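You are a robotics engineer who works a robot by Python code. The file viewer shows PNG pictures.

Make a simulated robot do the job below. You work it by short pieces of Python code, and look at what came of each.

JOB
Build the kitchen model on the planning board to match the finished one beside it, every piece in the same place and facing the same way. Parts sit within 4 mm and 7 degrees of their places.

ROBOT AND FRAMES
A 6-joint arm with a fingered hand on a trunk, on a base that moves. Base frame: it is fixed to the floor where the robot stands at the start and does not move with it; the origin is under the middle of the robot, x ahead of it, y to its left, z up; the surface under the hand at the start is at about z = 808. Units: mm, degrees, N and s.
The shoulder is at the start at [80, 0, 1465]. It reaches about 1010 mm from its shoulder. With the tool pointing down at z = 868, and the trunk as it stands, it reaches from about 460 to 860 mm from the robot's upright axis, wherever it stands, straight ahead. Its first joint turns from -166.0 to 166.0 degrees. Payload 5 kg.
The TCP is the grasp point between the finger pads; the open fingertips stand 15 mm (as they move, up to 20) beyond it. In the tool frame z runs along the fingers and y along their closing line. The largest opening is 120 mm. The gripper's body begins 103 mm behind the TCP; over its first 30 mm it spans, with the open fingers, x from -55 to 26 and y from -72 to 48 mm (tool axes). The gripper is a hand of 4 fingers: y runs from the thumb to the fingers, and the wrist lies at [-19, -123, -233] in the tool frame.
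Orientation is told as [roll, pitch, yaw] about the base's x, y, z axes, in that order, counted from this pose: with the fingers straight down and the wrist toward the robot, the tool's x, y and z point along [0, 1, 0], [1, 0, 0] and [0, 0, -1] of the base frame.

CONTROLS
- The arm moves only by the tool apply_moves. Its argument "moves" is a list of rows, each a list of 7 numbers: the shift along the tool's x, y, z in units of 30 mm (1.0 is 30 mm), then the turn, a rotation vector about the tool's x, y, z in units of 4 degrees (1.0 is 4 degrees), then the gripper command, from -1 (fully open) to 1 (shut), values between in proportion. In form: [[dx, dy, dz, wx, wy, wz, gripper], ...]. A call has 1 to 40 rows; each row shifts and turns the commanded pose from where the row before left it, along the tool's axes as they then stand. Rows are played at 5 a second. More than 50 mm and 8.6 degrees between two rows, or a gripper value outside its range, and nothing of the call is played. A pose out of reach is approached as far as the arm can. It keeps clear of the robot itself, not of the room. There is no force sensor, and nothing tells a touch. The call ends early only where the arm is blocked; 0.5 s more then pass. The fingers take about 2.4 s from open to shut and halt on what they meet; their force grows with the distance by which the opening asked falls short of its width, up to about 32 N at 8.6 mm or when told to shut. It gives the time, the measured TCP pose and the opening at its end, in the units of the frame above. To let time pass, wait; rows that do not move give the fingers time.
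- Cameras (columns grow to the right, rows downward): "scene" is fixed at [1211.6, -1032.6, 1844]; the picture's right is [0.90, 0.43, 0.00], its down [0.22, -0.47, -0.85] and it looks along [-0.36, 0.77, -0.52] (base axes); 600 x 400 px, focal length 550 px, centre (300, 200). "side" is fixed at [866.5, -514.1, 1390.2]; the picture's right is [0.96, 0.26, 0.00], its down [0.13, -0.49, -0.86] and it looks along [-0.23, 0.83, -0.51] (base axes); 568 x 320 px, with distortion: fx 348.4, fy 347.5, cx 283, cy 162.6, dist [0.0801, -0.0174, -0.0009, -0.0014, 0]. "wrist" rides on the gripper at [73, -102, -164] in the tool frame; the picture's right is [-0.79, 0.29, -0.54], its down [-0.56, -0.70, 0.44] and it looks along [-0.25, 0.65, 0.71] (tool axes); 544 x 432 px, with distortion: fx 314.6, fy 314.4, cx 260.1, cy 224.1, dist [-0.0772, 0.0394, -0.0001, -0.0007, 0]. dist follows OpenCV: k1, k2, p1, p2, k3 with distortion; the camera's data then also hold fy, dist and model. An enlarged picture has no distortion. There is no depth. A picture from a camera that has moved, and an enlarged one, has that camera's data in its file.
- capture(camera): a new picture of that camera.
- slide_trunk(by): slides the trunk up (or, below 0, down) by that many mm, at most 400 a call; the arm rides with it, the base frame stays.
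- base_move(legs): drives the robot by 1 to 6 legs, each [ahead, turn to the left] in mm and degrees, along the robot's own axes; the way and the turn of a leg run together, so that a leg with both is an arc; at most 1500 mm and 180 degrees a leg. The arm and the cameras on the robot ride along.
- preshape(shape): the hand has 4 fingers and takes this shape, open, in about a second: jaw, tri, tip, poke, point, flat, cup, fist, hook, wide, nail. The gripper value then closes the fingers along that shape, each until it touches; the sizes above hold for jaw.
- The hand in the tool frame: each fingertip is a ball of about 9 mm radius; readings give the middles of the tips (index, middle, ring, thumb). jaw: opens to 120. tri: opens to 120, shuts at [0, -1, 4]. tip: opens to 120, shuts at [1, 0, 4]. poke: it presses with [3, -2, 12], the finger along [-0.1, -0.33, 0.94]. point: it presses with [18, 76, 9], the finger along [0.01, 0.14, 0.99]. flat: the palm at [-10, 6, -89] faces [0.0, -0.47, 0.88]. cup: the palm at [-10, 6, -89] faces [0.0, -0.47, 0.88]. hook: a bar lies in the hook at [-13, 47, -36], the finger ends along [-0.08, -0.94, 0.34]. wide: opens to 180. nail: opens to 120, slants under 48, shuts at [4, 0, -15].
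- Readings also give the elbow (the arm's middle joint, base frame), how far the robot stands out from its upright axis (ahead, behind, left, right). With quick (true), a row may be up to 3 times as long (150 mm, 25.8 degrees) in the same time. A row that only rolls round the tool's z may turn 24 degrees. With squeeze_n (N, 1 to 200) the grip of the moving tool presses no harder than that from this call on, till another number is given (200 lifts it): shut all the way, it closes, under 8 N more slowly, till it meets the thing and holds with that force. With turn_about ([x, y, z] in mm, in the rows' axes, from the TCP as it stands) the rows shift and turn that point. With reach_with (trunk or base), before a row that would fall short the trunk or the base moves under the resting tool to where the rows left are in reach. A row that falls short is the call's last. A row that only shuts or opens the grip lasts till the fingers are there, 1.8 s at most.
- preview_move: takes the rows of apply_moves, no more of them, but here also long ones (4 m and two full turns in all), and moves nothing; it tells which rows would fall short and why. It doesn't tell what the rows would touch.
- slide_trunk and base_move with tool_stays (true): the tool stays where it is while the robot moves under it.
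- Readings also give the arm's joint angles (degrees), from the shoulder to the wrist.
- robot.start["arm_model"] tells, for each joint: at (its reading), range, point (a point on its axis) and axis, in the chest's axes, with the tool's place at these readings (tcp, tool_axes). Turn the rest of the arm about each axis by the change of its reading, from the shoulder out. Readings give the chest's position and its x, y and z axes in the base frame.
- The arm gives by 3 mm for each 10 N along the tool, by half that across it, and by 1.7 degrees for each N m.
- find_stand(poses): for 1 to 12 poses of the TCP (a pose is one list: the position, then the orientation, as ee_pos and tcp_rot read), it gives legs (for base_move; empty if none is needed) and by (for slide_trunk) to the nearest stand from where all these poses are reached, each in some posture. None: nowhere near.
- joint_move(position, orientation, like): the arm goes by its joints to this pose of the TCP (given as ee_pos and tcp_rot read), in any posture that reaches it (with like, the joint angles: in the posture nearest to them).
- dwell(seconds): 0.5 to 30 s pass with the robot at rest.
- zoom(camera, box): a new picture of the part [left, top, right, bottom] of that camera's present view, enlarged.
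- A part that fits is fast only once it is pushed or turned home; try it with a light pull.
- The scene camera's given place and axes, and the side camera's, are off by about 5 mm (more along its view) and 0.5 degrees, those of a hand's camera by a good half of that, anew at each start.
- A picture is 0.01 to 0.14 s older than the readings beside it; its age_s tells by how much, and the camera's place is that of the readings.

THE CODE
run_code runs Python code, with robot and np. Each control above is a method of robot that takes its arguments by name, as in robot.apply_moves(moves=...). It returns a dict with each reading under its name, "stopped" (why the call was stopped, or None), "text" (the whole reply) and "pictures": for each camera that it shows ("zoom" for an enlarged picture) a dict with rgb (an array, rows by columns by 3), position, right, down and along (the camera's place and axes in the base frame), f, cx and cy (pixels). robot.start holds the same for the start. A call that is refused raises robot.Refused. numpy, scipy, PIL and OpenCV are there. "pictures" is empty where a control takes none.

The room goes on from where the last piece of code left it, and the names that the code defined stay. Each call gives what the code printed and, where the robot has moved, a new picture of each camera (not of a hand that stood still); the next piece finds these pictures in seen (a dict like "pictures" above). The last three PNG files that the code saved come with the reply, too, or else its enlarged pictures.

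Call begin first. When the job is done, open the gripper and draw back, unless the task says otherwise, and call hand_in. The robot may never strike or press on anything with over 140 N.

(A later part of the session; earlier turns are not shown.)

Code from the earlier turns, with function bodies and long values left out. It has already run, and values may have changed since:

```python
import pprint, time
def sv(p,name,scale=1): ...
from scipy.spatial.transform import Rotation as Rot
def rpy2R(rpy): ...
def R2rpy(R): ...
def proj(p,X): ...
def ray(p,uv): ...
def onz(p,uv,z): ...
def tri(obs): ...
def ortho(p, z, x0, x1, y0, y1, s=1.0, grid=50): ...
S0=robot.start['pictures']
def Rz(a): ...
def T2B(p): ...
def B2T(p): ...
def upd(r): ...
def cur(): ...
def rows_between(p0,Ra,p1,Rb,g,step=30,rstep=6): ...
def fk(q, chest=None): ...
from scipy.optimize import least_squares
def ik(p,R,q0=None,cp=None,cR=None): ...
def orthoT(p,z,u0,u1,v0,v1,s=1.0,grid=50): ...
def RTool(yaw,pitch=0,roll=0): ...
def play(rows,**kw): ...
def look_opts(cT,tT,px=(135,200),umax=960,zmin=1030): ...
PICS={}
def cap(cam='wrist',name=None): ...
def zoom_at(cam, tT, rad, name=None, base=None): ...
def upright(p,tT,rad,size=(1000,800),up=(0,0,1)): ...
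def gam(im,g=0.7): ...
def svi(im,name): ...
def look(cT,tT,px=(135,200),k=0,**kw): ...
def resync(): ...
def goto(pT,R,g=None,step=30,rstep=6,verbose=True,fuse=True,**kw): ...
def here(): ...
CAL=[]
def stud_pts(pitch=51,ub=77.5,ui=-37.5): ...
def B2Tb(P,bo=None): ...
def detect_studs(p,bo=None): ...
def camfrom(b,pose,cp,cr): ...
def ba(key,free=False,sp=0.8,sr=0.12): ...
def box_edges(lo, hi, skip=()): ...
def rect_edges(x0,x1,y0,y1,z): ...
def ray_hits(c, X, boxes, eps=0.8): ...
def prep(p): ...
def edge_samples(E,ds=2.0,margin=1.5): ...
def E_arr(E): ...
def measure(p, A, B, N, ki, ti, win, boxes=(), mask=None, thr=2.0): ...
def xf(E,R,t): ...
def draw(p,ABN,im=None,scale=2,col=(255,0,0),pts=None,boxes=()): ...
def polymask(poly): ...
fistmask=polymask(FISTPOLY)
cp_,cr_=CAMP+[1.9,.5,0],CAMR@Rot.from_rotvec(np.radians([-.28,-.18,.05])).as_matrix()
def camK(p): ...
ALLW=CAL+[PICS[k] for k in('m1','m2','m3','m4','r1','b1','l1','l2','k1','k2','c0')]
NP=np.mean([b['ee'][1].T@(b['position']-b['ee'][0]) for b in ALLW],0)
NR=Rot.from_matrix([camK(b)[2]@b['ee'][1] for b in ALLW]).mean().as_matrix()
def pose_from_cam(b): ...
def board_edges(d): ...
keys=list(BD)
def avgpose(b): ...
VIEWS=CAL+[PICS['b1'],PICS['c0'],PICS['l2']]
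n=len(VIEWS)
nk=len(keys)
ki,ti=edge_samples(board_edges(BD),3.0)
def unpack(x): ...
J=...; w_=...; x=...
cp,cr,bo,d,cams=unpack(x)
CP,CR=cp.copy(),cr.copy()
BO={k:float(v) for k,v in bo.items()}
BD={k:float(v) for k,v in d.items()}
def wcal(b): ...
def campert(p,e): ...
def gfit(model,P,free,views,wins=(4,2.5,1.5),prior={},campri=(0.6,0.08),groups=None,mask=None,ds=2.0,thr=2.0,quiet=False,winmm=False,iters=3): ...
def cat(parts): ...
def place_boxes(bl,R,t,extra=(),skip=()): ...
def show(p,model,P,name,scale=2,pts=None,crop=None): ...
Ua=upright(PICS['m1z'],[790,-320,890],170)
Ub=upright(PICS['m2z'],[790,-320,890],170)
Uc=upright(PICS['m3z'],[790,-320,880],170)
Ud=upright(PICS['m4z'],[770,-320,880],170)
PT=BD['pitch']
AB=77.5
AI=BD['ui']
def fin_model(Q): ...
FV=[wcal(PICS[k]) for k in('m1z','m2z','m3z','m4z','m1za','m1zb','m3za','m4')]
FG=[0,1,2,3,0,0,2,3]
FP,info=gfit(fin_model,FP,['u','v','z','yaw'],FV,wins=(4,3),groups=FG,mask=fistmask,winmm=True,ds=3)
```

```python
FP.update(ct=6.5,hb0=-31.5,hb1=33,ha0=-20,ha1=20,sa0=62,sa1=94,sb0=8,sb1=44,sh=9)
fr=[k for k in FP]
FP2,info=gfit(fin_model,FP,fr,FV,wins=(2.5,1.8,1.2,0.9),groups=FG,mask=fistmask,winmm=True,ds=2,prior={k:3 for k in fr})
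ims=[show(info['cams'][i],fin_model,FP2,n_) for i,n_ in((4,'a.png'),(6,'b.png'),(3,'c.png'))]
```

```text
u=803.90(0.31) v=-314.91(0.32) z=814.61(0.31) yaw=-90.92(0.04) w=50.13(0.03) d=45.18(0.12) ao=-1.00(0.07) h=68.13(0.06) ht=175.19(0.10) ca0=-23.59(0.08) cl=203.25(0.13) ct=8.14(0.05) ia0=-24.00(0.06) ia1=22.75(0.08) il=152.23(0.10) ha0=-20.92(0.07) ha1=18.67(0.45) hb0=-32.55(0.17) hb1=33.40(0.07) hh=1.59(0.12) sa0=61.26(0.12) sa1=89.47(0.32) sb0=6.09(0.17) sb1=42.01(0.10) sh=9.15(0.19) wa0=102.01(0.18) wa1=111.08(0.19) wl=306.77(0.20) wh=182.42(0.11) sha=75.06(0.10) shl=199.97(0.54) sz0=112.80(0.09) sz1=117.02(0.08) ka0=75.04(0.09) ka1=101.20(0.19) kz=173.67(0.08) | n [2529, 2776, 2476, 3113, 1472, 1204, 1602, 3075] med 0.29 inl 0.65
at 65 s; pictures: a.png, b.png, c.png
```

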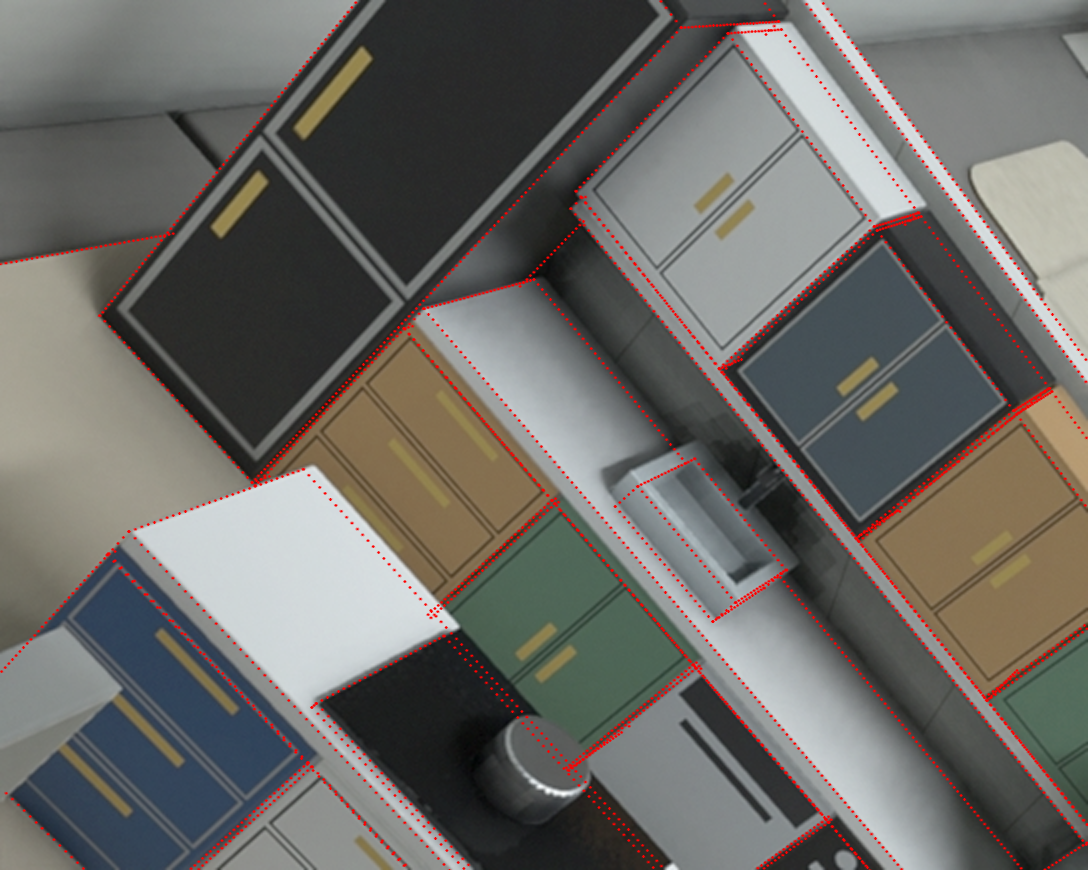

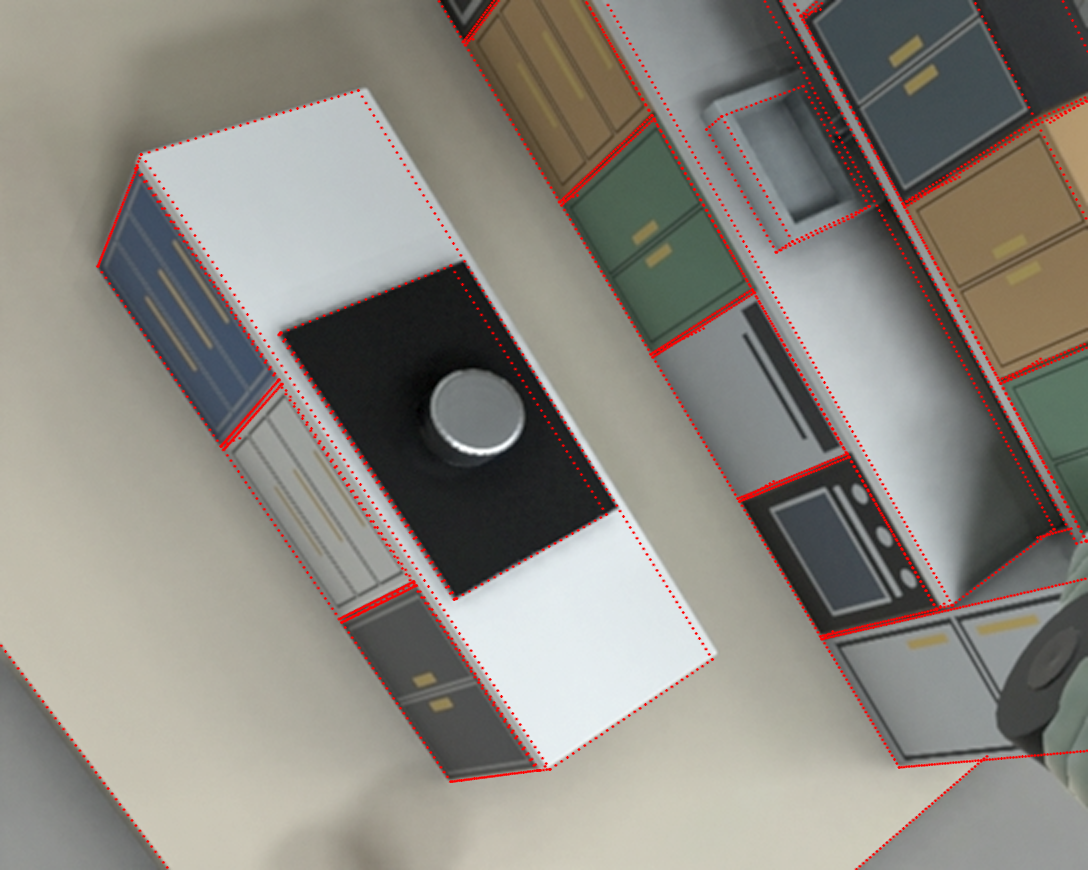

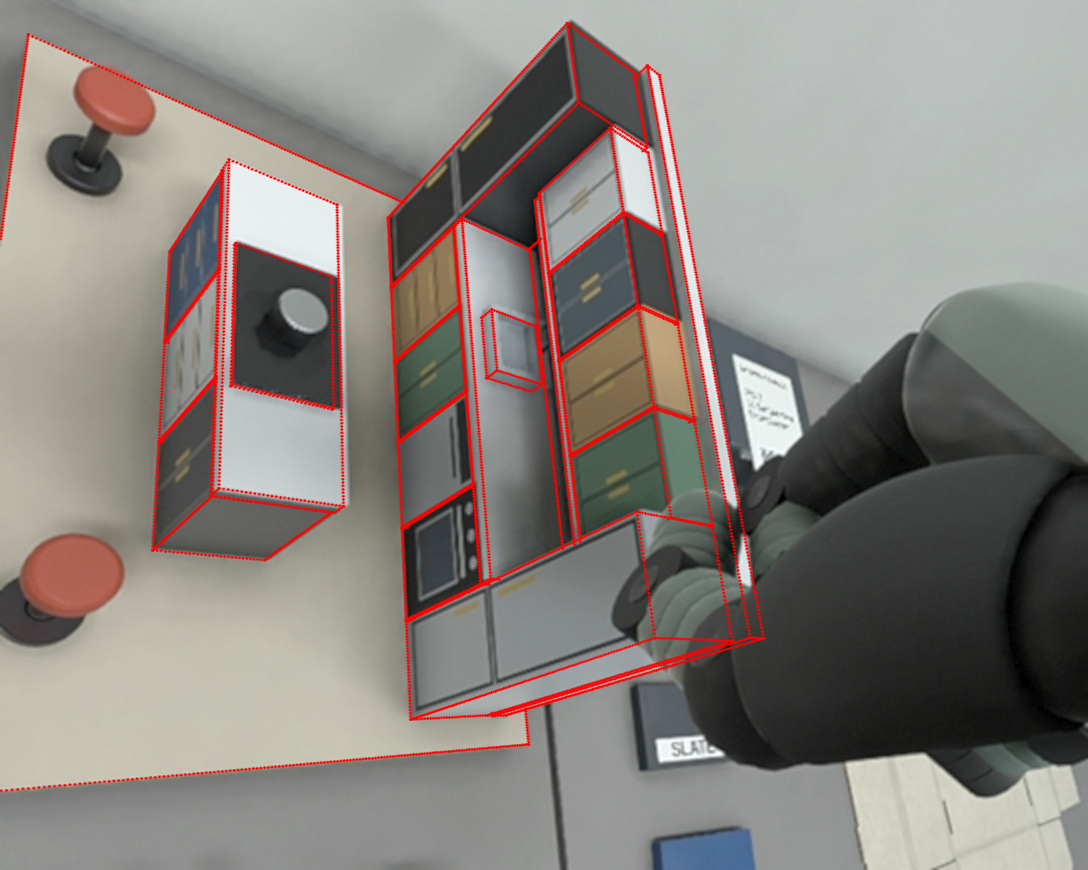

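```python
goto([520,-20,1100],RTool(0,10,0))
def fz(cam,tT,rad):
    p=zoom_at(cam,tT,rad,None,S0[cam]); p['cam']=cam; return p
FIXV={c:[fz(c,t,r) for t,r in(([575,58,815],130),([800,-300,880],170),([800,420,850],170),([850,60,880],170),([560,450,830],110),([530,-290,850],80))] for c in('scene','side')}
def board_model(Q=None):
    Q=Q or BO
    return xf(board_edges(BD),Rz(Q['yaw']),np.array([Q['u'],Q['v'],Q['z']])),[]
def topfit(U,px,z):
    P=B2T(onz(U,px,z)); c=P.mean(0); e=np.roll(P,-1,0)-P
    return np.round(c,1).tolist(),np.round(np.linalg.norm(e,axis=1),1).tolist(),np.round(np.degrees(np.arctan2(e[:,1],e[:,0])),1).tolist()
def UP(k,t,r,up=(0,0,1)):
    U=upright(PICS[k],t,r,up=up); w=wcal(PICS[k]); D=camK(w)[2].T@camK(PICS[k])[2]
    for a in('right','down','along'):U[a]=D@U[a]
    U['position']=w['position']; return U
ZT=800
U=UP('r1z',[530,-290,850],100)
print('green',topfit(U,[(567,66),(731,154),(631,311),(464,217)],ZT+70));print('white',topfit(U,[(248,384),(461,365),(478,563),(257,583)],ZT+70))
U=UP('l1z',[600,420,830],200,(1,0,0))
print('itop',topfit(U,[(318,249),(399,240),(391,514),(305,514)],ZT+10));print('dish',topfit(U,[(513,377),(586,455),(508,532),(438,449)],ZT+70))
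print('wwhite',topfit(U,[(720,327),(784,331),(773,445),(708,440)],ZT+57));print('worange',topfit(U,[(378,613),(478,643),(461,703),(362,669)],ZT+57))
print('hob',topfit(U,[(542,128),(604,218),(540,261),(479,173)],ZT+6));print('stool1',B2T(onz(U,[(677,642)],ZT+52)))
U=UP('l2z',[840,400,830],200,(1,0,0))
print('blue',topfit(U,[(339,177),(386,237),(308,288),(263,227)],ZT+70));print('dgrey',topfit(U,[(292,368),(334,441),(243,500),(202,421)],ZT+70))
print('counter',topfit(U,[(591,156),(675,170),(566,502),(473,475)],ZT+10));print('tgrey',topfit(U,[(612,458),(766,430),(806,587),(640,614)],ZT+175))
U=UP('k1z',[920,150,830],180,(1,0,0))
print('orange',topfit(U,[(380,224),(465,311),(381,390),(295,301)],ZT+70));print('oven',topfit(U,[(637,270),(735,324),(684,425),(583,367)],ZT+70));print('stool2',B2T(onz(U,[(339,535)],ZT+52)))
U=UP('k2z',[920,-20,830],180,(1,0,0))
print('tblack',topfit(U,[(461,222),(614,182),(654,340),(497,377)],ZT+175));print('sink',topfit(U,[(700,372),(773,347),(807,430),(737,456)],ZT+13))
print('wall',B2T(onz(U,[(881,634),(882,669)],ZT+196)),B2T(onz(UP('k1z',[920,150,830],180,(1,0,0)),[(484,598),(484,628)],ZT+196)))
svi(orthoT(wcal(PICS['b1']),ZT+57,660,860,-120,260,3),'a.png')
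svi(show(FIXV['scene'][0],board_model,BO,None),'b.png');svi(show(FIXV['side'][0],board_model,BO,None),'c.png')
```

```text
at [ 521.7  -19.2 1100.1] err [1.7 0.8 0.1] rot [-0.0, 0.0, -0.0] gap 0.0 q [ -24.2    9.9    0.   127.3    0.3 -110.2   -0.5]
green ([533.4, -340.0, 870.0], [47.6, 49.6, 47.2, 49.7], [178.6, 88.8, -1.3, -90.8])
white ([544.5, -248.1, 870.0], [50.3, 47.9, 49.9, 47.7], [-144.0, 125.6, 35.8, -53.9])
itop ([619.5, 512.3, 810.0], [49.7, 152.6, 49.8, 151.3], [-90.0, 179.6, 88.6, -0.5])
dish ([563.3, 406.9, 870.0], [49.3, 48.0, 50.4, 47.4], [-138.6, 132.7, 40.7, -48.6])
wwhite ([590.4, 304.2, 857.0], [27.3, 50.5, 27.2, 51.0], [-98.5, 171.3, 82.8, -8.6])
worange ([474.1, 453.7, 857.0], [50.0, 26.9, 49.6, 26.0], [-104.9, 163.2, 74.1, -16.1])
hob ([714.7, 406.3, 806.0], [65.9, 40.6, 65.2, 42.5], [-149.9, 120.3, 31.8, -58.8])
stool1 [[481.5 338.8 852. ]]
blue ([920.8, 488.6, 870.0], [49.1, 46.5, 48.4, 47.4], [-145.9, 123.5, 35.1, -55.8])
dgrey ([811.7, 507.4, 870.0], [46.0, 48.6, 48.1, 49.1], [-148.7, 122.3, 31.9, -60.2])
counter ([893.6, 364.7, 810.0], [49.4, 203.4, 49.7, 202.7], [-109.2, 160.7, 70.0, -19.4])
tgrey ([726.1, 316.7, 975.0], [48.1, 49.5, 48.0, 49.4], [-82.7, -173.5, 97.1, 6.7])
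orange ([954.1, 208.3, 870.0], [50.6, 47.6, 50.4, 47.6], [-135.5, 134.7, 44.4, -45.2])
oven ([939.7, 92.0, 870.0], [47.4, 49.2, 48.3, 48.2], [-118.2, 151.7, 60.6, -29.4])
stool2 [[861.5 224.1 852. ]]
tblack ([939.1, -49.1, 975.0], [47.7, 49.9, 47.3, 49.3], [-76.9, -167.6, 102.3, 12.9])
sink ([924.4, -131.5, 813.0], [35.0, 40.6, 33.3, 41.7], [-71.7, -160.8, 110.0, 21.4])
wall [[ 838.7 -131.1  996. ]
 [ 830.1 -130.9  996. ]] [[842.1 176.4 996. ]
 [834.  176.3 996. ]]
at 66 s; pictures: scene, wrist, side, a.png, b.png, c.png
```

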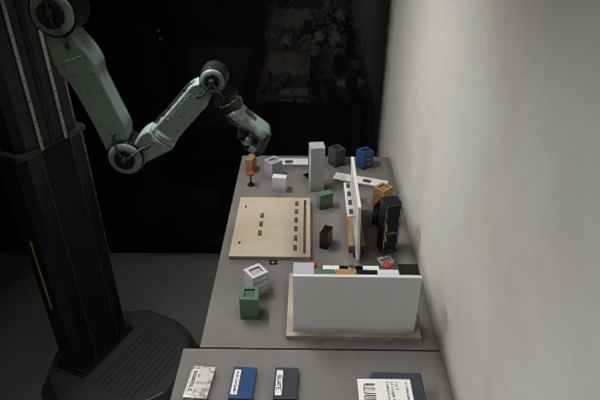

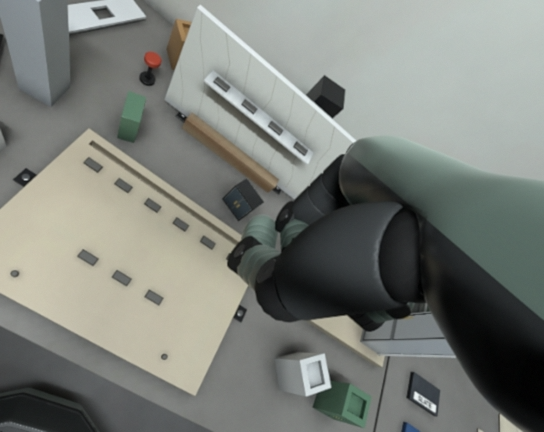

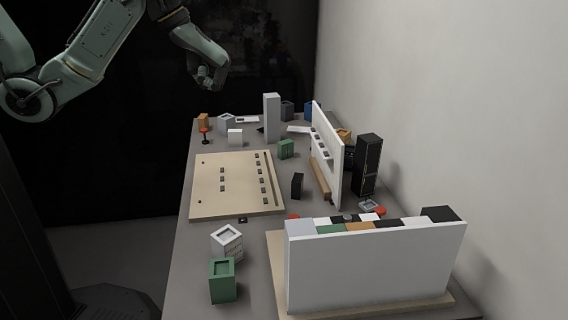

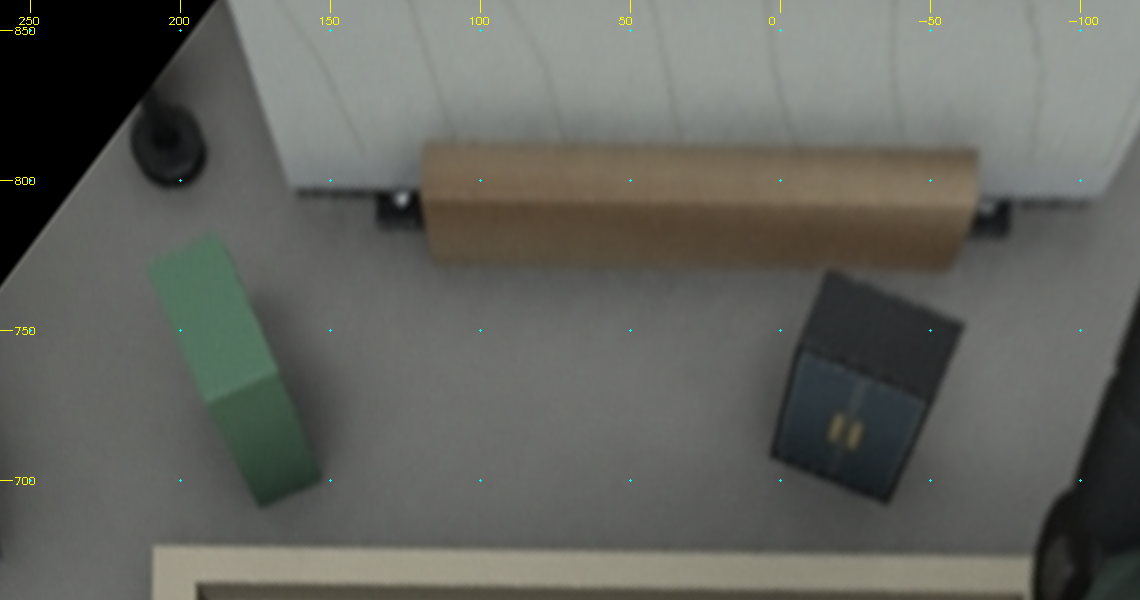

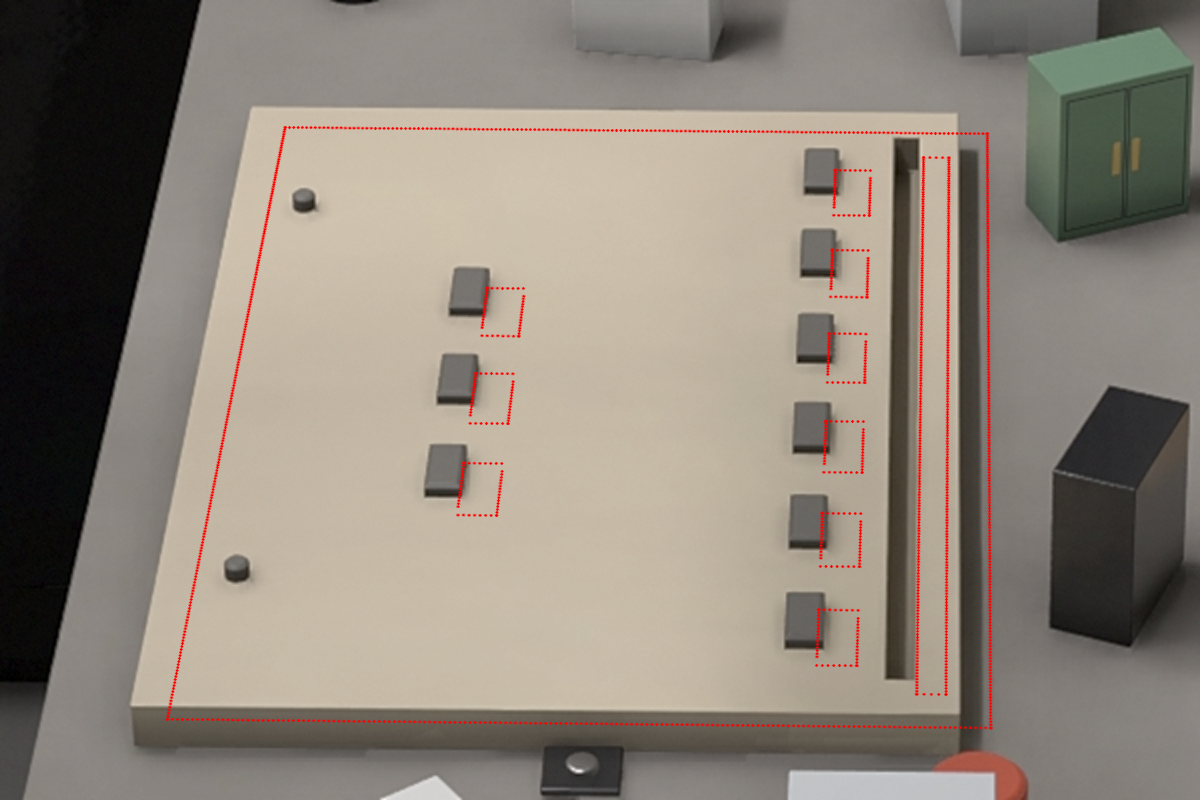

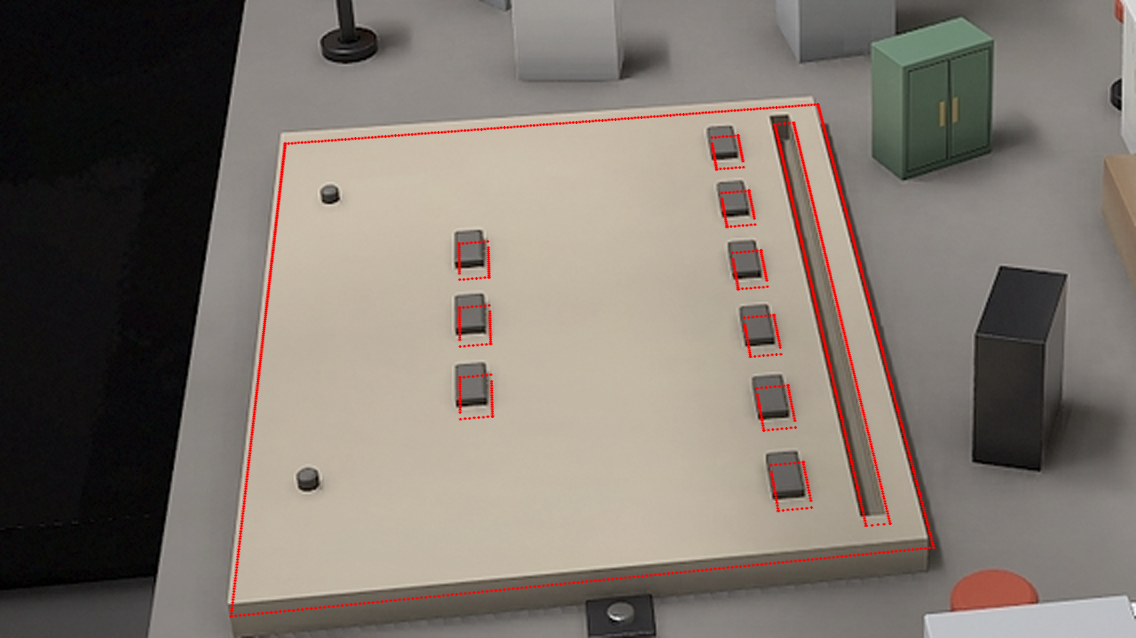

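```python
ZT=799.5
DIM=dict(base=(48,50,70),tall=(48,50,175),wcab=(26.5,50,57))
PARTS=dict(
 green=dict(k='base',u=533.4,v=-340,yaw=-1.2),white=dict(k='base',u=544.5,v=-248.1,yaw=126),dish=dict(k='base',u=563.3,v=406.9,yaw=-48.5),
 blue=dict(k='base',u=920.8,v=488.6,yaw=124.5),dgrey=dict(k='base',u=811.7,v=507.4,yaw=-149),orange=dict(k='base',u=954.1,v=208.3,yaw=134.7),oven=dict(k='base',u=939.7,v=92,yaw=61),
 tgrey=dict(k='tall',u=726.1,v=316.7,yaw=-83.2),tblack=dict(k='tall',u=939.1,v=-49.1,yaw=102.6),
 wwhite=dict(k='wcab',u=590.4,v=304.2,yaw=-98),worange=dict(k='wcab',u=474.1,v=453.7,yaw=164.3),wgreen=dict(k='wcab',u=754.6,v=189.1,yaw=113),wblack=dict(k='wcab',u=748.4,v=-33.4,yaw=-22))
for p_ in PARTS.values(): p_['z']=ZT
REC=[12.5,16.5]
def part_geom(k,dim=None):
    d,w,h=dim or DIM[k]; extra=[]
    if k=='base': extra=rect_edges(-REC[0],REC[0],-REC[1],REC[1],h)
    return [([-d/2,-w/2,0],[d/2,w/2,h])],extra
def part_R(Q): return Rz(Q['yaw'])@Rot.from_euler('xy',[Q.get('rx',0),Q.get('ry',0)],degrees=True).as_matrix()
def part_model(Q,dim=None):
    bl,ex=part_geom(Q['k'],dim); return place_boxes(bl,part_R(Q),np.array([Q['u'],Q['v'],Q['z']]),ex)
# dims from the two near cabinets
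def m2(Q):
    global REC
    REC=[Q['r0'],Q['r1']]
    a=[part_model(dict(k='base',u=Q[n+'u'],v=Q[n+'v'],yaw=Q[n+'y'],z=Q['z']),(Q['d'],Q['w'],Q['h'])) for n in('g','w')]
    return cat([x[0] for x in a]),a[0][1]+a[1][1]
Q=dict(gu=533.4,gv=-340,gy=-1.2,wu=544.5,wv=-248.1,wy=126,z=800,d=48,w=50,h=70,r0=12.5,r1=16.5)
V=[wcal(PICS[k]) for k in('r1z','m1','m2','b1','c0','m3')]
Q,info=gfit(m2,Q,list(Q),V,wins=(3,2,1.2),mask=fistmask,winmm=True,ds=1.5)
show(info['cams'][0],m2,Q,'a.png')
```

```text
gu=533.22(0.32) gv=-339.79(0.54) gy=-1.02(0.12) wu=544.29(0.31) wv=-248.03(0.42) wy=125.86(0.10) z=800.41(0.67) d=47.91(0.09) w=49.85(0.10) h=70.87(0.21) r0=14.09(0.05) r1=17.08(0.05) | n [531, 613, 637, 509, 418, 633] med 0.17 inl 0.92
at 66 s; pictures: a.png
```

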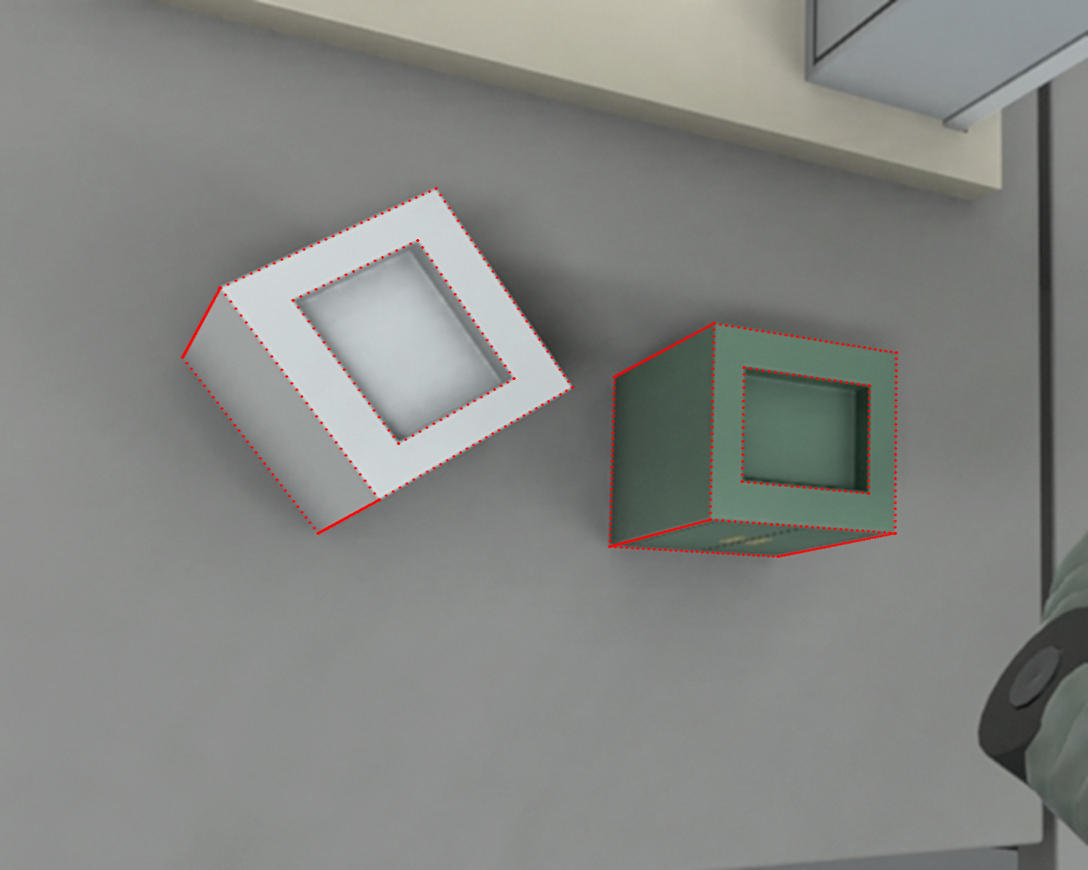

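```python
REC=[14.05,17.05]; ZT=800.3
def wall_geom(Q):
    t=Q['wt']/2
    bl=[([-t,-Q['wl']/2,0],[t,Q['wl']/2,Q['wh']]),([-t-Q['sd'],-Q['sl']/2,Q['s0']],[-t,Q['sl']/2,Q['s1']])]
    ex=[]
    for i in range(4):
        c=(1.5-i)*PT
        for e in box_edges([Q['sa']-Q['sah'],c-12.1,Q['s1']],[Q['sa']+Q['sah'],c+12.1,Q['s1']+1],skip=('top','vert')):
            n=e[2][0]; ex.append((e[0],e[1],[n])); o=np.array([0,0,3.2])-0.15*n; ex.append((e[0]+o,e[1]+o,[-n]))
    return bl,ex
WD=dict(wt=8,wl=307,wh=194,sd=27,sl=200,s0=124,s1=128,sa=-18,sah=6.1)
def all_model(Q):
    L=[]
    dims=dict(base=(48,50,Q['hb']),tall=(48,50,Q['ht']),wcab=(Q['dw'],50,Q['hw']))
    for n,p in PARTS.items(): L.append(part_model(dict(k=p['k'],u=Q[n+'_u'],v=Q[n+'_v'],yaw=Q[n+'_y'],z=Q['zt']),dims[p['k']]))
    bl,ex=wall_geom(Q); L.append(place_boxes(bl,Rz(Q['W_y'])@Rot.from_euler('y',Q['W_t'],degrees=True).as_matrix(),np.array([Q['W_u'],Q['W_v'],Q['W_z']]),ex))
    L.append(board_model())
    return cat([x[0] for x in L]),sum([x[1] for x in L],[])+[(np.array([836,22,815.]),np.eye(3),np.array([22,100,15.]))]
AQ=dict(zt=ZT,hb=70.3,ht=175,dw=26.5,hw=57,W_u=836.3,W_v=22.7,W_y=-0.7,W_z=804,W_t=0,**WD)
for n,p in PARTS.items(): AQ.update({n+'_u':p['u'],n+'_v':p['v'],n+'_y':p['yaw']})
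names=('r1z','m1','b1','c0','l1z','l2z','k1z','k2z','l1','l2','k1','k2')
V=[wcal(PICS[k]) for k in names]+[wcal(CAL[i]) for i in(10,11,5,9)]
G=[0,1,2,3,4,5,6,7,4,5,6,7,8,9,10,11]
t0=time.time()
AQ2,info=gfit(all_model,AQ,list(AQ),V,wins=(4,2.5,1.5),groups=G,mask=fistmask,winmm=True,ds=4,prior={k:4 for k in AQ},iters=2)
print(time.time()-t0)
show(info['cams'][2],all_model,AQ2,'a.png',2.2);show(info['cams'][5],all_model,AQ2,'b.png');show(info['cams'][7],all_model,AQ2,'c.png');
```

```text
zt=799.97(0.17) hb=70.89(0.14) ht=177.05(0.21) dw=26.78(0.13) hw=58.75(0.20) W_u=831.94(0.56) W_v=23.46(0.14) W_y=-0.79(0.04) W_z=805.92(0.78) W_t=1.19(0.17) wt=7.96(0.08) wl=301.68(0.37) wh=192.92(0.78) sd=23.56(0.19) sl=200.93(0.48) s0=121.56(0.86) s1=126.85(0.80) sa=-17.70(0.29) sah=6.21(0.21) green_u=533.05(0.14) green_v=-340.53(0.23) green_y=-1.13(0.22) white_u=544.13(0.11) white_v=-248.62(0.18) white_y=125.86(0.14) dish_u=564.12(0.18) dish_v=406.57(0.18) dish_y=-48.79(0.38) blue_u=920.14(0.28) blue_v=489.07(0.24) blue_y=123.65(0.31) dgrey_u=810.78(0.22) dgrey_v=507.98(0.23) dgrey_y=-149.12(0.26) orange_u=954.77(0.15) orange_v=209.55(0.16) orange_y=134.37(0.21) oven_u=939.79(0.15) oven_v=92.98(0.16) oven_y=61.34(0.22) tgrey_u=725.68(0.14) tgrey_v=316.98(0.13) tgrey_y=-83.31(0.19) tblack_u=938.00(0.17) tblack_v=-48.96(0.19) tblack_y=102.87(0.24) wwhite_u=591.32(0.20) wwhite_v=303.96(0.20) wwhite_y=-98.51(0.55) worange_u=475.13(0.22) worange_v=453.05(0.24) worange_y=163.87(0.28) wgreen_u=752.96(0.13) wgreen_v=189.03(0.13) wgreen_y=113.00(0.29) wblack_u=747.79(0.14) wblack_v=-32.99(0.14) wblack_y=-21.54(0.39) | n [194, 262, 1002, 790, 430, 366, 376, 427, 722, 756, 694, 785, 622, 675, 721, 590] med 0.12 inl 0.91
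10.510080814361572
at 66 s; pictures: a.png, b.png, c.png
```

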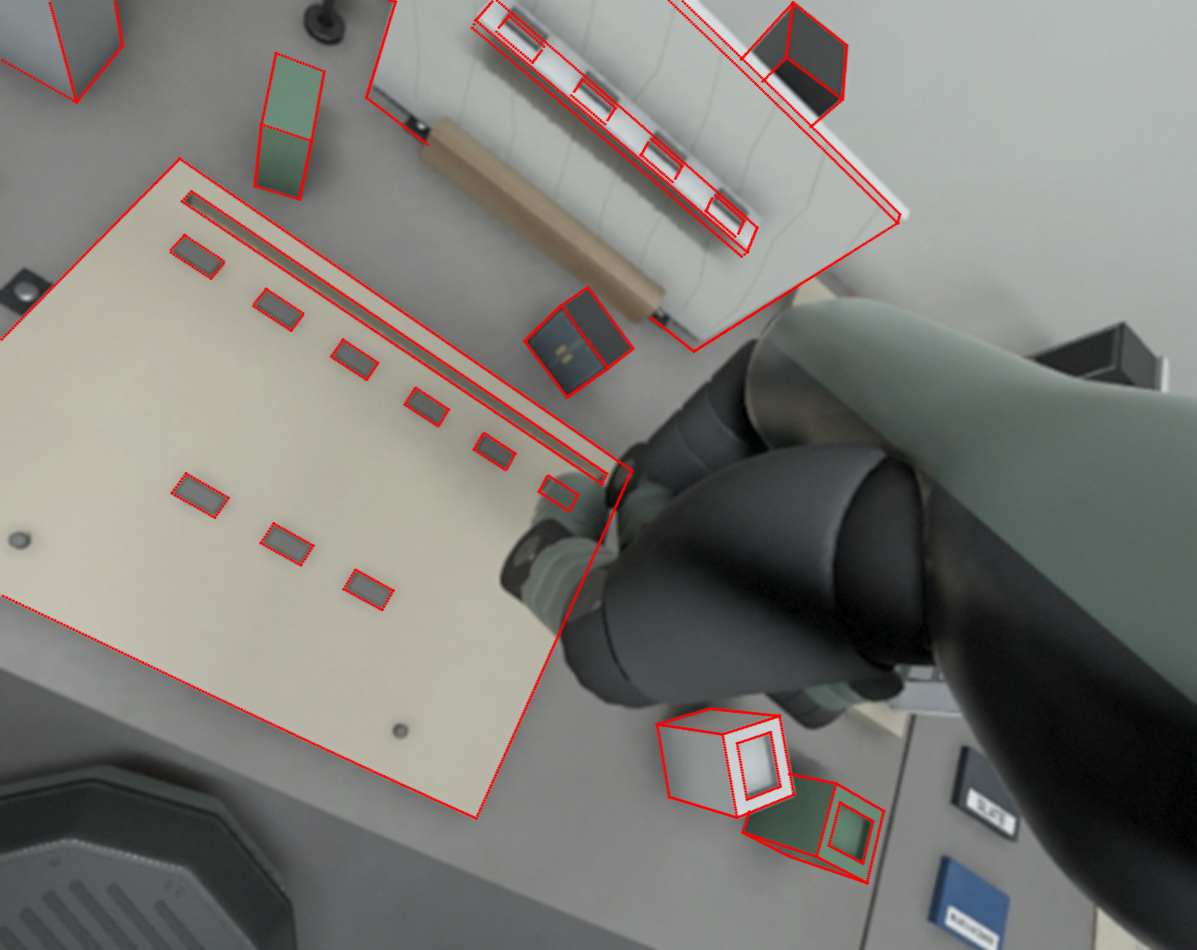

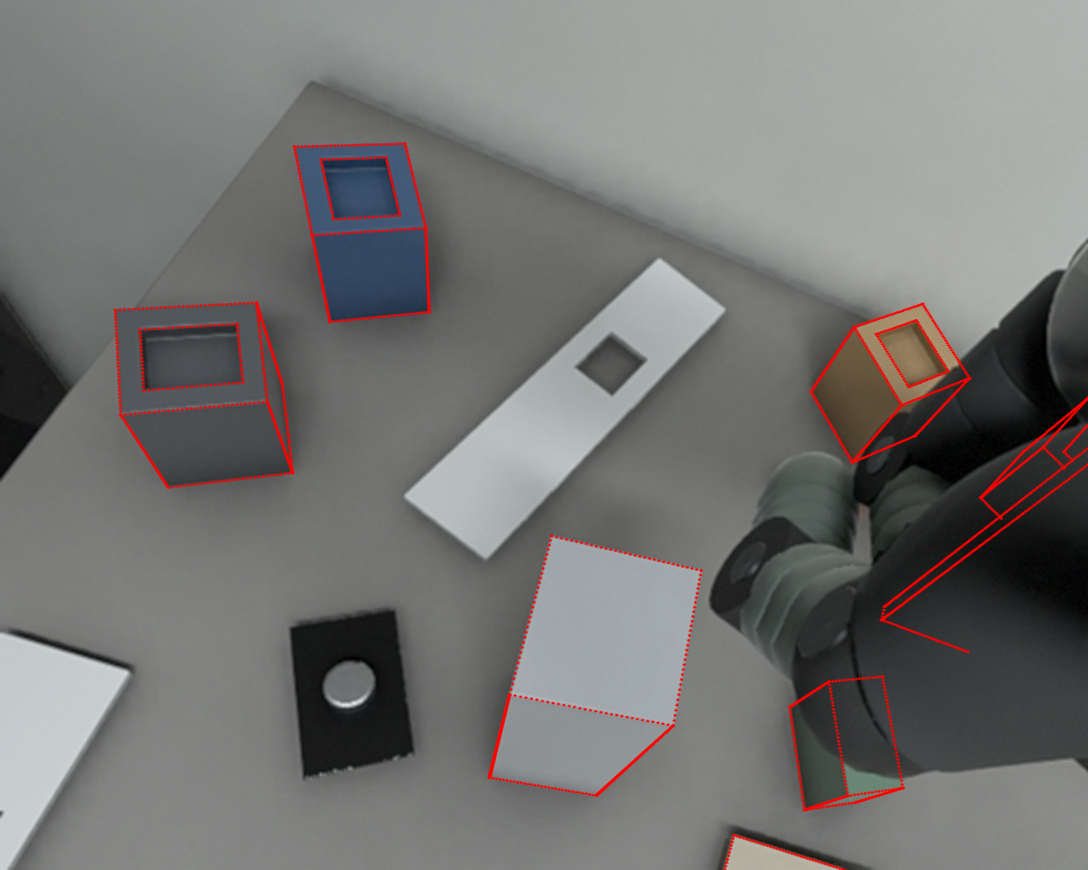

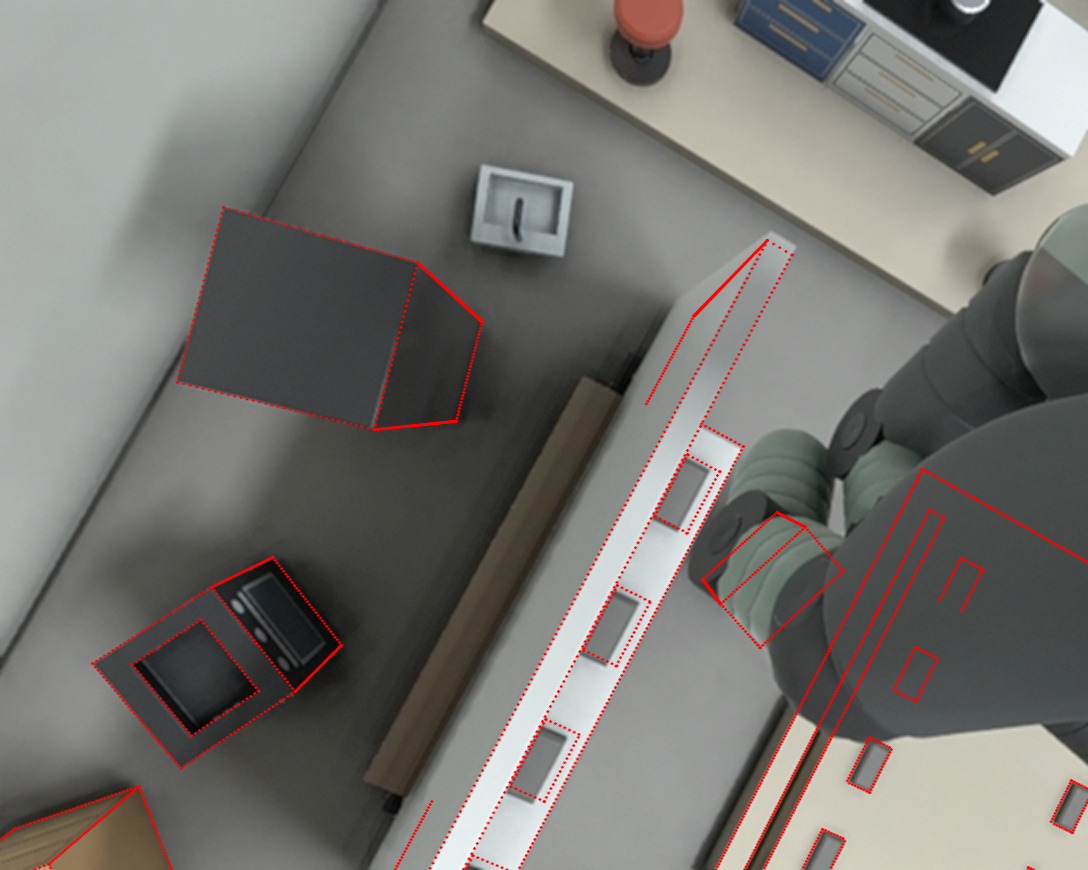

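```python
ZT=800.0; DIM=dict(base=(48,50,70.6),tall=(48,50,176.7),wcab=(26.6,50,58.5))
for n,p in PARTS.items(): p.update(u=AQ2[n+'_u'],v=AQ2[n+'_v'],yaw=AQ2[n+'_y'],z=ZT)
def world_model(Q=None,skip=(),board=True,extra_boxes=True):
    L=[part_model(p) for n,p in PARTS.items() if n not in skip]
    if board: L.append(board_model())
    bx=sum([x[1] for x in L],[])
    return cat([x[0] for x in L]),bx
WALLBOX=[(np.array([834,23,905.]),np.eye(3),np.array([6,156,102.])),(np.array([820,23,935.]),np.eye(3),np.array([14,102,8.])),(np.array([836,22,815.]),np.eye(3),np.array([22,100,15.]))]
def cal_model(Q):
    a,b_=world_model(); f_,fb=fin_model(FP2)
    return a,b_+WALLBOX+fb
FIXC={}
for c,e0 in(('scene',None),('side',None)):
    V=FIXV[c]
    # coarse start from one stud
    tgt={'scene':(457,378),'side':(470,312)}[c]; X=T2B(B2Tb([[AI,0,2]]))
    s=least_squares(lambda e:np.r_[proj(campert(V[0],np.r_[0,0,0,e]),X)[0]-np.array(tgt)/2,e*0.01],np.zeros(3))
    V0=[campert(v,np.r_[0,0,0,s.x]) for v in V]
    _,info=gfit(cal_model,{},[],V0,wins=(4,3,2,1.2,0.8),groups=[0]*len(V),campri=(6,0.5),winmm=True,ds=3)
    cc=info['cams'][0]; FIXC[c]={k:cc[k] for k in('position','right','down','along')}
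    print(c,np.round(info['e'],2).tolist(),s.x)
    show(info['cams'][2],cal_model,{},'a.png' if c=='scene' else 'b.png')
def fz(cam,tT,rad):
    b=dict(S0[cam]); b.update(FIXC[cam])
    p=zoom_at(cam,tT,rad,None,b); p['cam']=cam; p.update(FIXC[cam]); return p
for c in FIXV:
    for v in FIXV[c]: v.update(FIXC[c])
def wall_model(Q):
    bl,ex=wall_geom(Q); a,b_=place_boxes(bl,Rz(Q['yaw'])@Rot.from_euler('xy',[Q['rx'],Q['ry']],degrees=True).as_matrix(),np.array([Q['u'],Q['v'],Q['z']]),ex)
    return a,b_
WQ=dict(u=836.5,v=23,yaw=-0.75,z=808,rx=0,ry=0,wt=8,wl=306,wh=194,sd=26,sl=201,s0=124,s1=128,sa=-17.7,sah=6.1)
show(FIXV['side'][3],wall_model,WQ,'c.png');
```

```text
| n [930, 582, 1256, 1389, 642, 361] med 0.30 inl 0.71
scene [[-1.45, 13.19, -4.05, -0.16, 0.04, 0.13]] [-0.1 -0.3 -0.3]
 | n [934, 928, 1193, 1623, 553, 251] med 0.23 inl 0.79
side [[-1.58, -3.72, 0.2, 0.2, -0.25, -0.01]] [-0.2 -0.1 -0. ]
at 66 s; pictures: a.png, b.png, c.png
```

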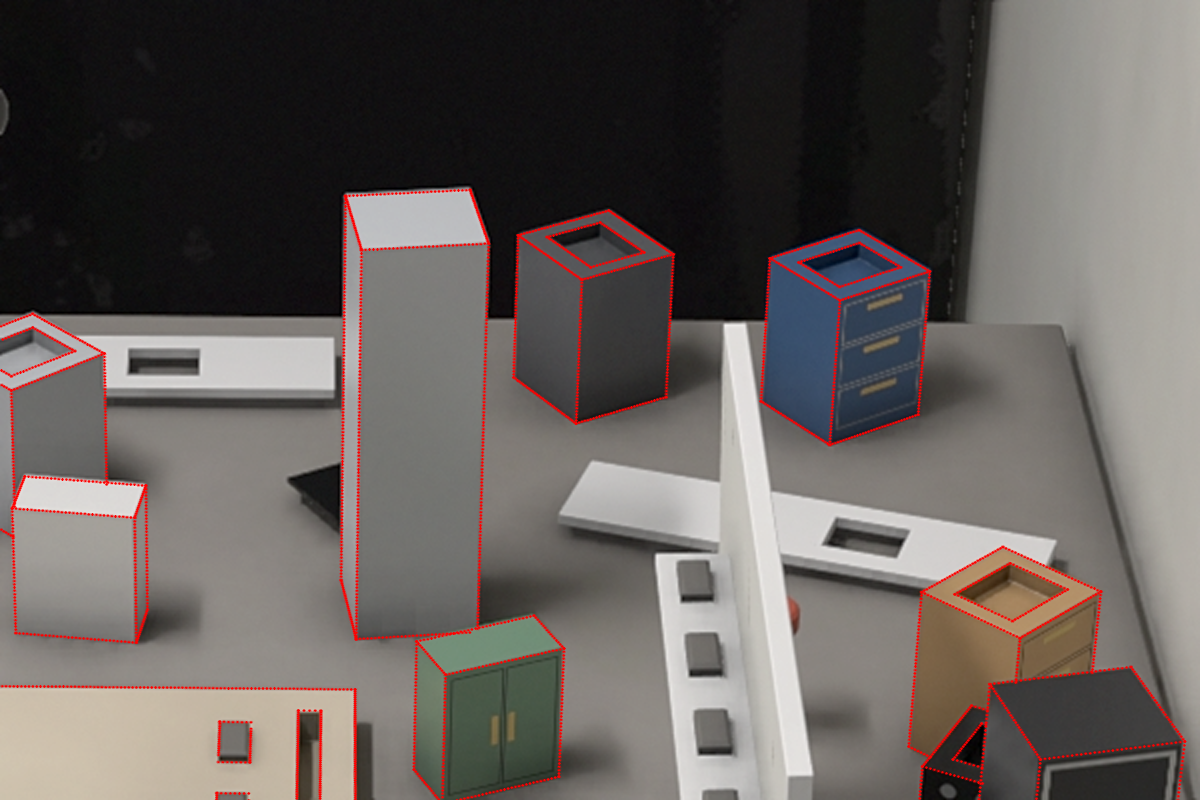

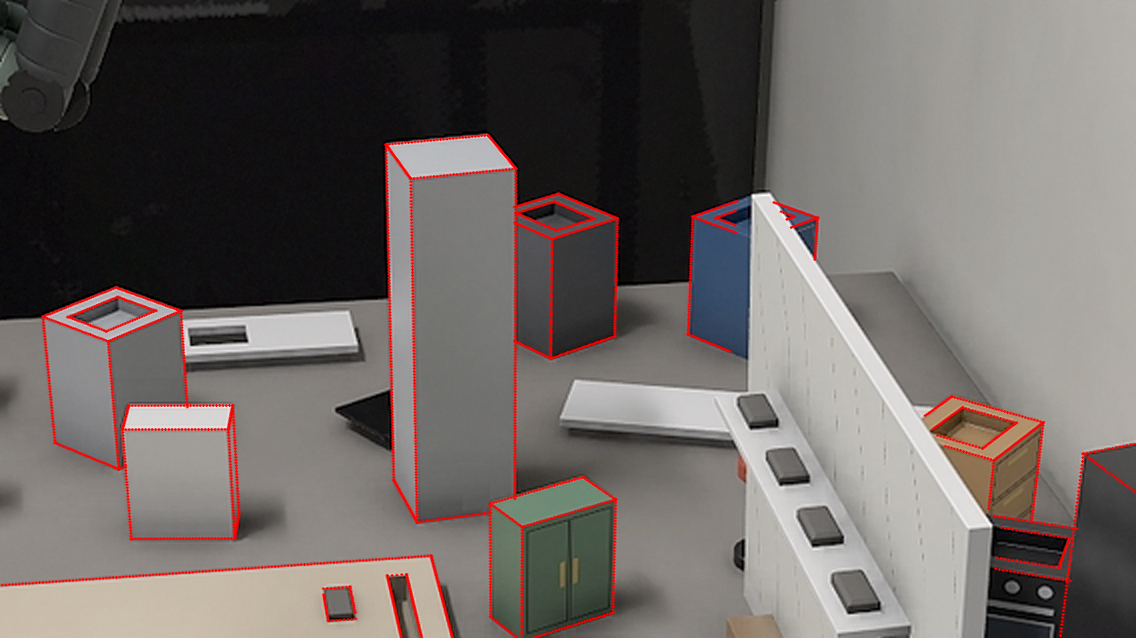

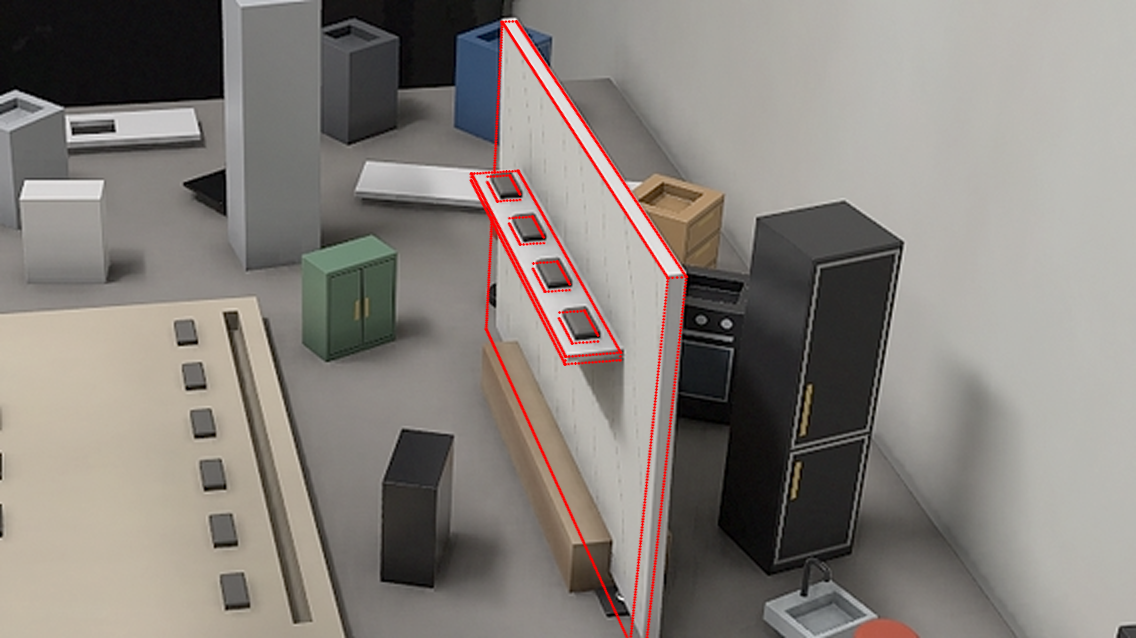

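```python
WQ.update(u=843.5,ry=-2.2,z=808.5)
def wall_model2(Q):
    a,b_=wall_model(Q); return a,b_+world_model()[1]+[(np.array([842,22,815.]),np.eye(3),np.array([22,102,16.]))]+fin_model(FP2)[1]
V=[FIXV['side'][3],FIXV['scene'][3],FIXV['side'][2],FIXV['scene'][2]]+[wcal(PICS[k]) for k in('b1','c0','k1z','k2z','k2')]+[wcal(CAL[i]) for i in(10,11)]
WQ,info=gfit(wall_model2,WQ,list(WQ),V,wins=(4,2.5,1.5,1),groups=[-1,-1,-1,-1,0,1,2,3,3,4,5],mask=fistmask,winmm=True,ds=3,prior={k:4 for k in WQ})
show(info['cams'][1],wall_model,WQ,'a.png')
def plate_model(Q):
    ex=rect_edges(Q['ha']-Q['hd']/2,Q['ha']+Q['hd']/2,Q['hb']-Q['hw']/2,Q['hb']+Q['hw']/2,0) if 'ha' in Q else []
    a,b_=place_boxes([([-Q['d']/2,-Q['l']/2,-Q['t']],[Q['d']/2,Q['l']/2,0])],part_R(Q),np.array([Q['u'],Q['v'],Q['z']]),ex)
    return a,b_+world_model()[1]+wall_model(WQ)[1]
PL=dict(counter=dict(u=893.6,v=364.7,z=811,yaw=-109.4,d=49.5,l=203,t=6,ha=0,hb=25.6,hd=24,hw=30),itop=dict(u=619.5,v=512.3,z=811,yaw=-90.8,d=49.5,l=152,t=6,ha=0,hb=0,hd=24,hw=30))
V=[FIXV['side'][2],FIXV['scene'][2],FIXV['side'][4],FIXV['scene'][4]]+[wcal(PICS[k]) for k in('l1z','l2z','l1','l2')]
for n,im in(('counter','b.png'),('itop','c.png')):
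    PL[n],info=gfit(plate_model,PL[n],list(PL[n]),V,wins=(4,2.5,1.5,1),groups=[-1,-1,-1,-1,0,1,0,1],mask=fistmask,winmm=True,ds=2,prior={k:4 for k in PL[n]})
    show(info['cams'][5 if n=='counter' else 4],plate_model,PL[n],im)
```

```text
u=842.77(0.10) v=23.89(0.20) yaw=-0.74(0.02) z=808.79(0.29) rx=0.03(0.04) ry=-1.90(0.03) wt=8.20(0.04) wl=306.65(0.27) wh=194.55(0.29) sd=27.22(0.06) sl=200.36(0.30) s0=125.28(0.27) s1=128.76(0.26) sa=-17.99(0.08) sah=6.12(0.06) | n [697, 497, 530, 340, 399, 298, 130, 191, 258, 220, 153] med 0.16 inl 0.85
u=893.74(0.14) v=365.22(0.47) z=810.01(0.26) yaw=-109.55(0.06) d=49.81(0.09) l=202.53(0.21) t=4.46(0.11) ha=0.07(0.12) hb=25.15(0.17) hd=25.02(0.23) hw=31.30(0.29) | n [170, 317, 0, 0, 353, 418, 354, 418] med 0.13 inl 0.78
u=621.02(0.13) v=513.30(0.47) z=809.28(0.23) yaw=-90.60(0.08) d=49.63(0.11) l=152.28(0.25) t=4.37(0.08) ha=-0.05(0.13) hb=0.14(0.14) hd=25.32(0.24) hw=31.90(0.16) | n [211, 204, 211, 204, 260, 59, 316, 96] med 0.12 inl 0.91
at 66 s; pictures: a.png, b.png, c.png
```

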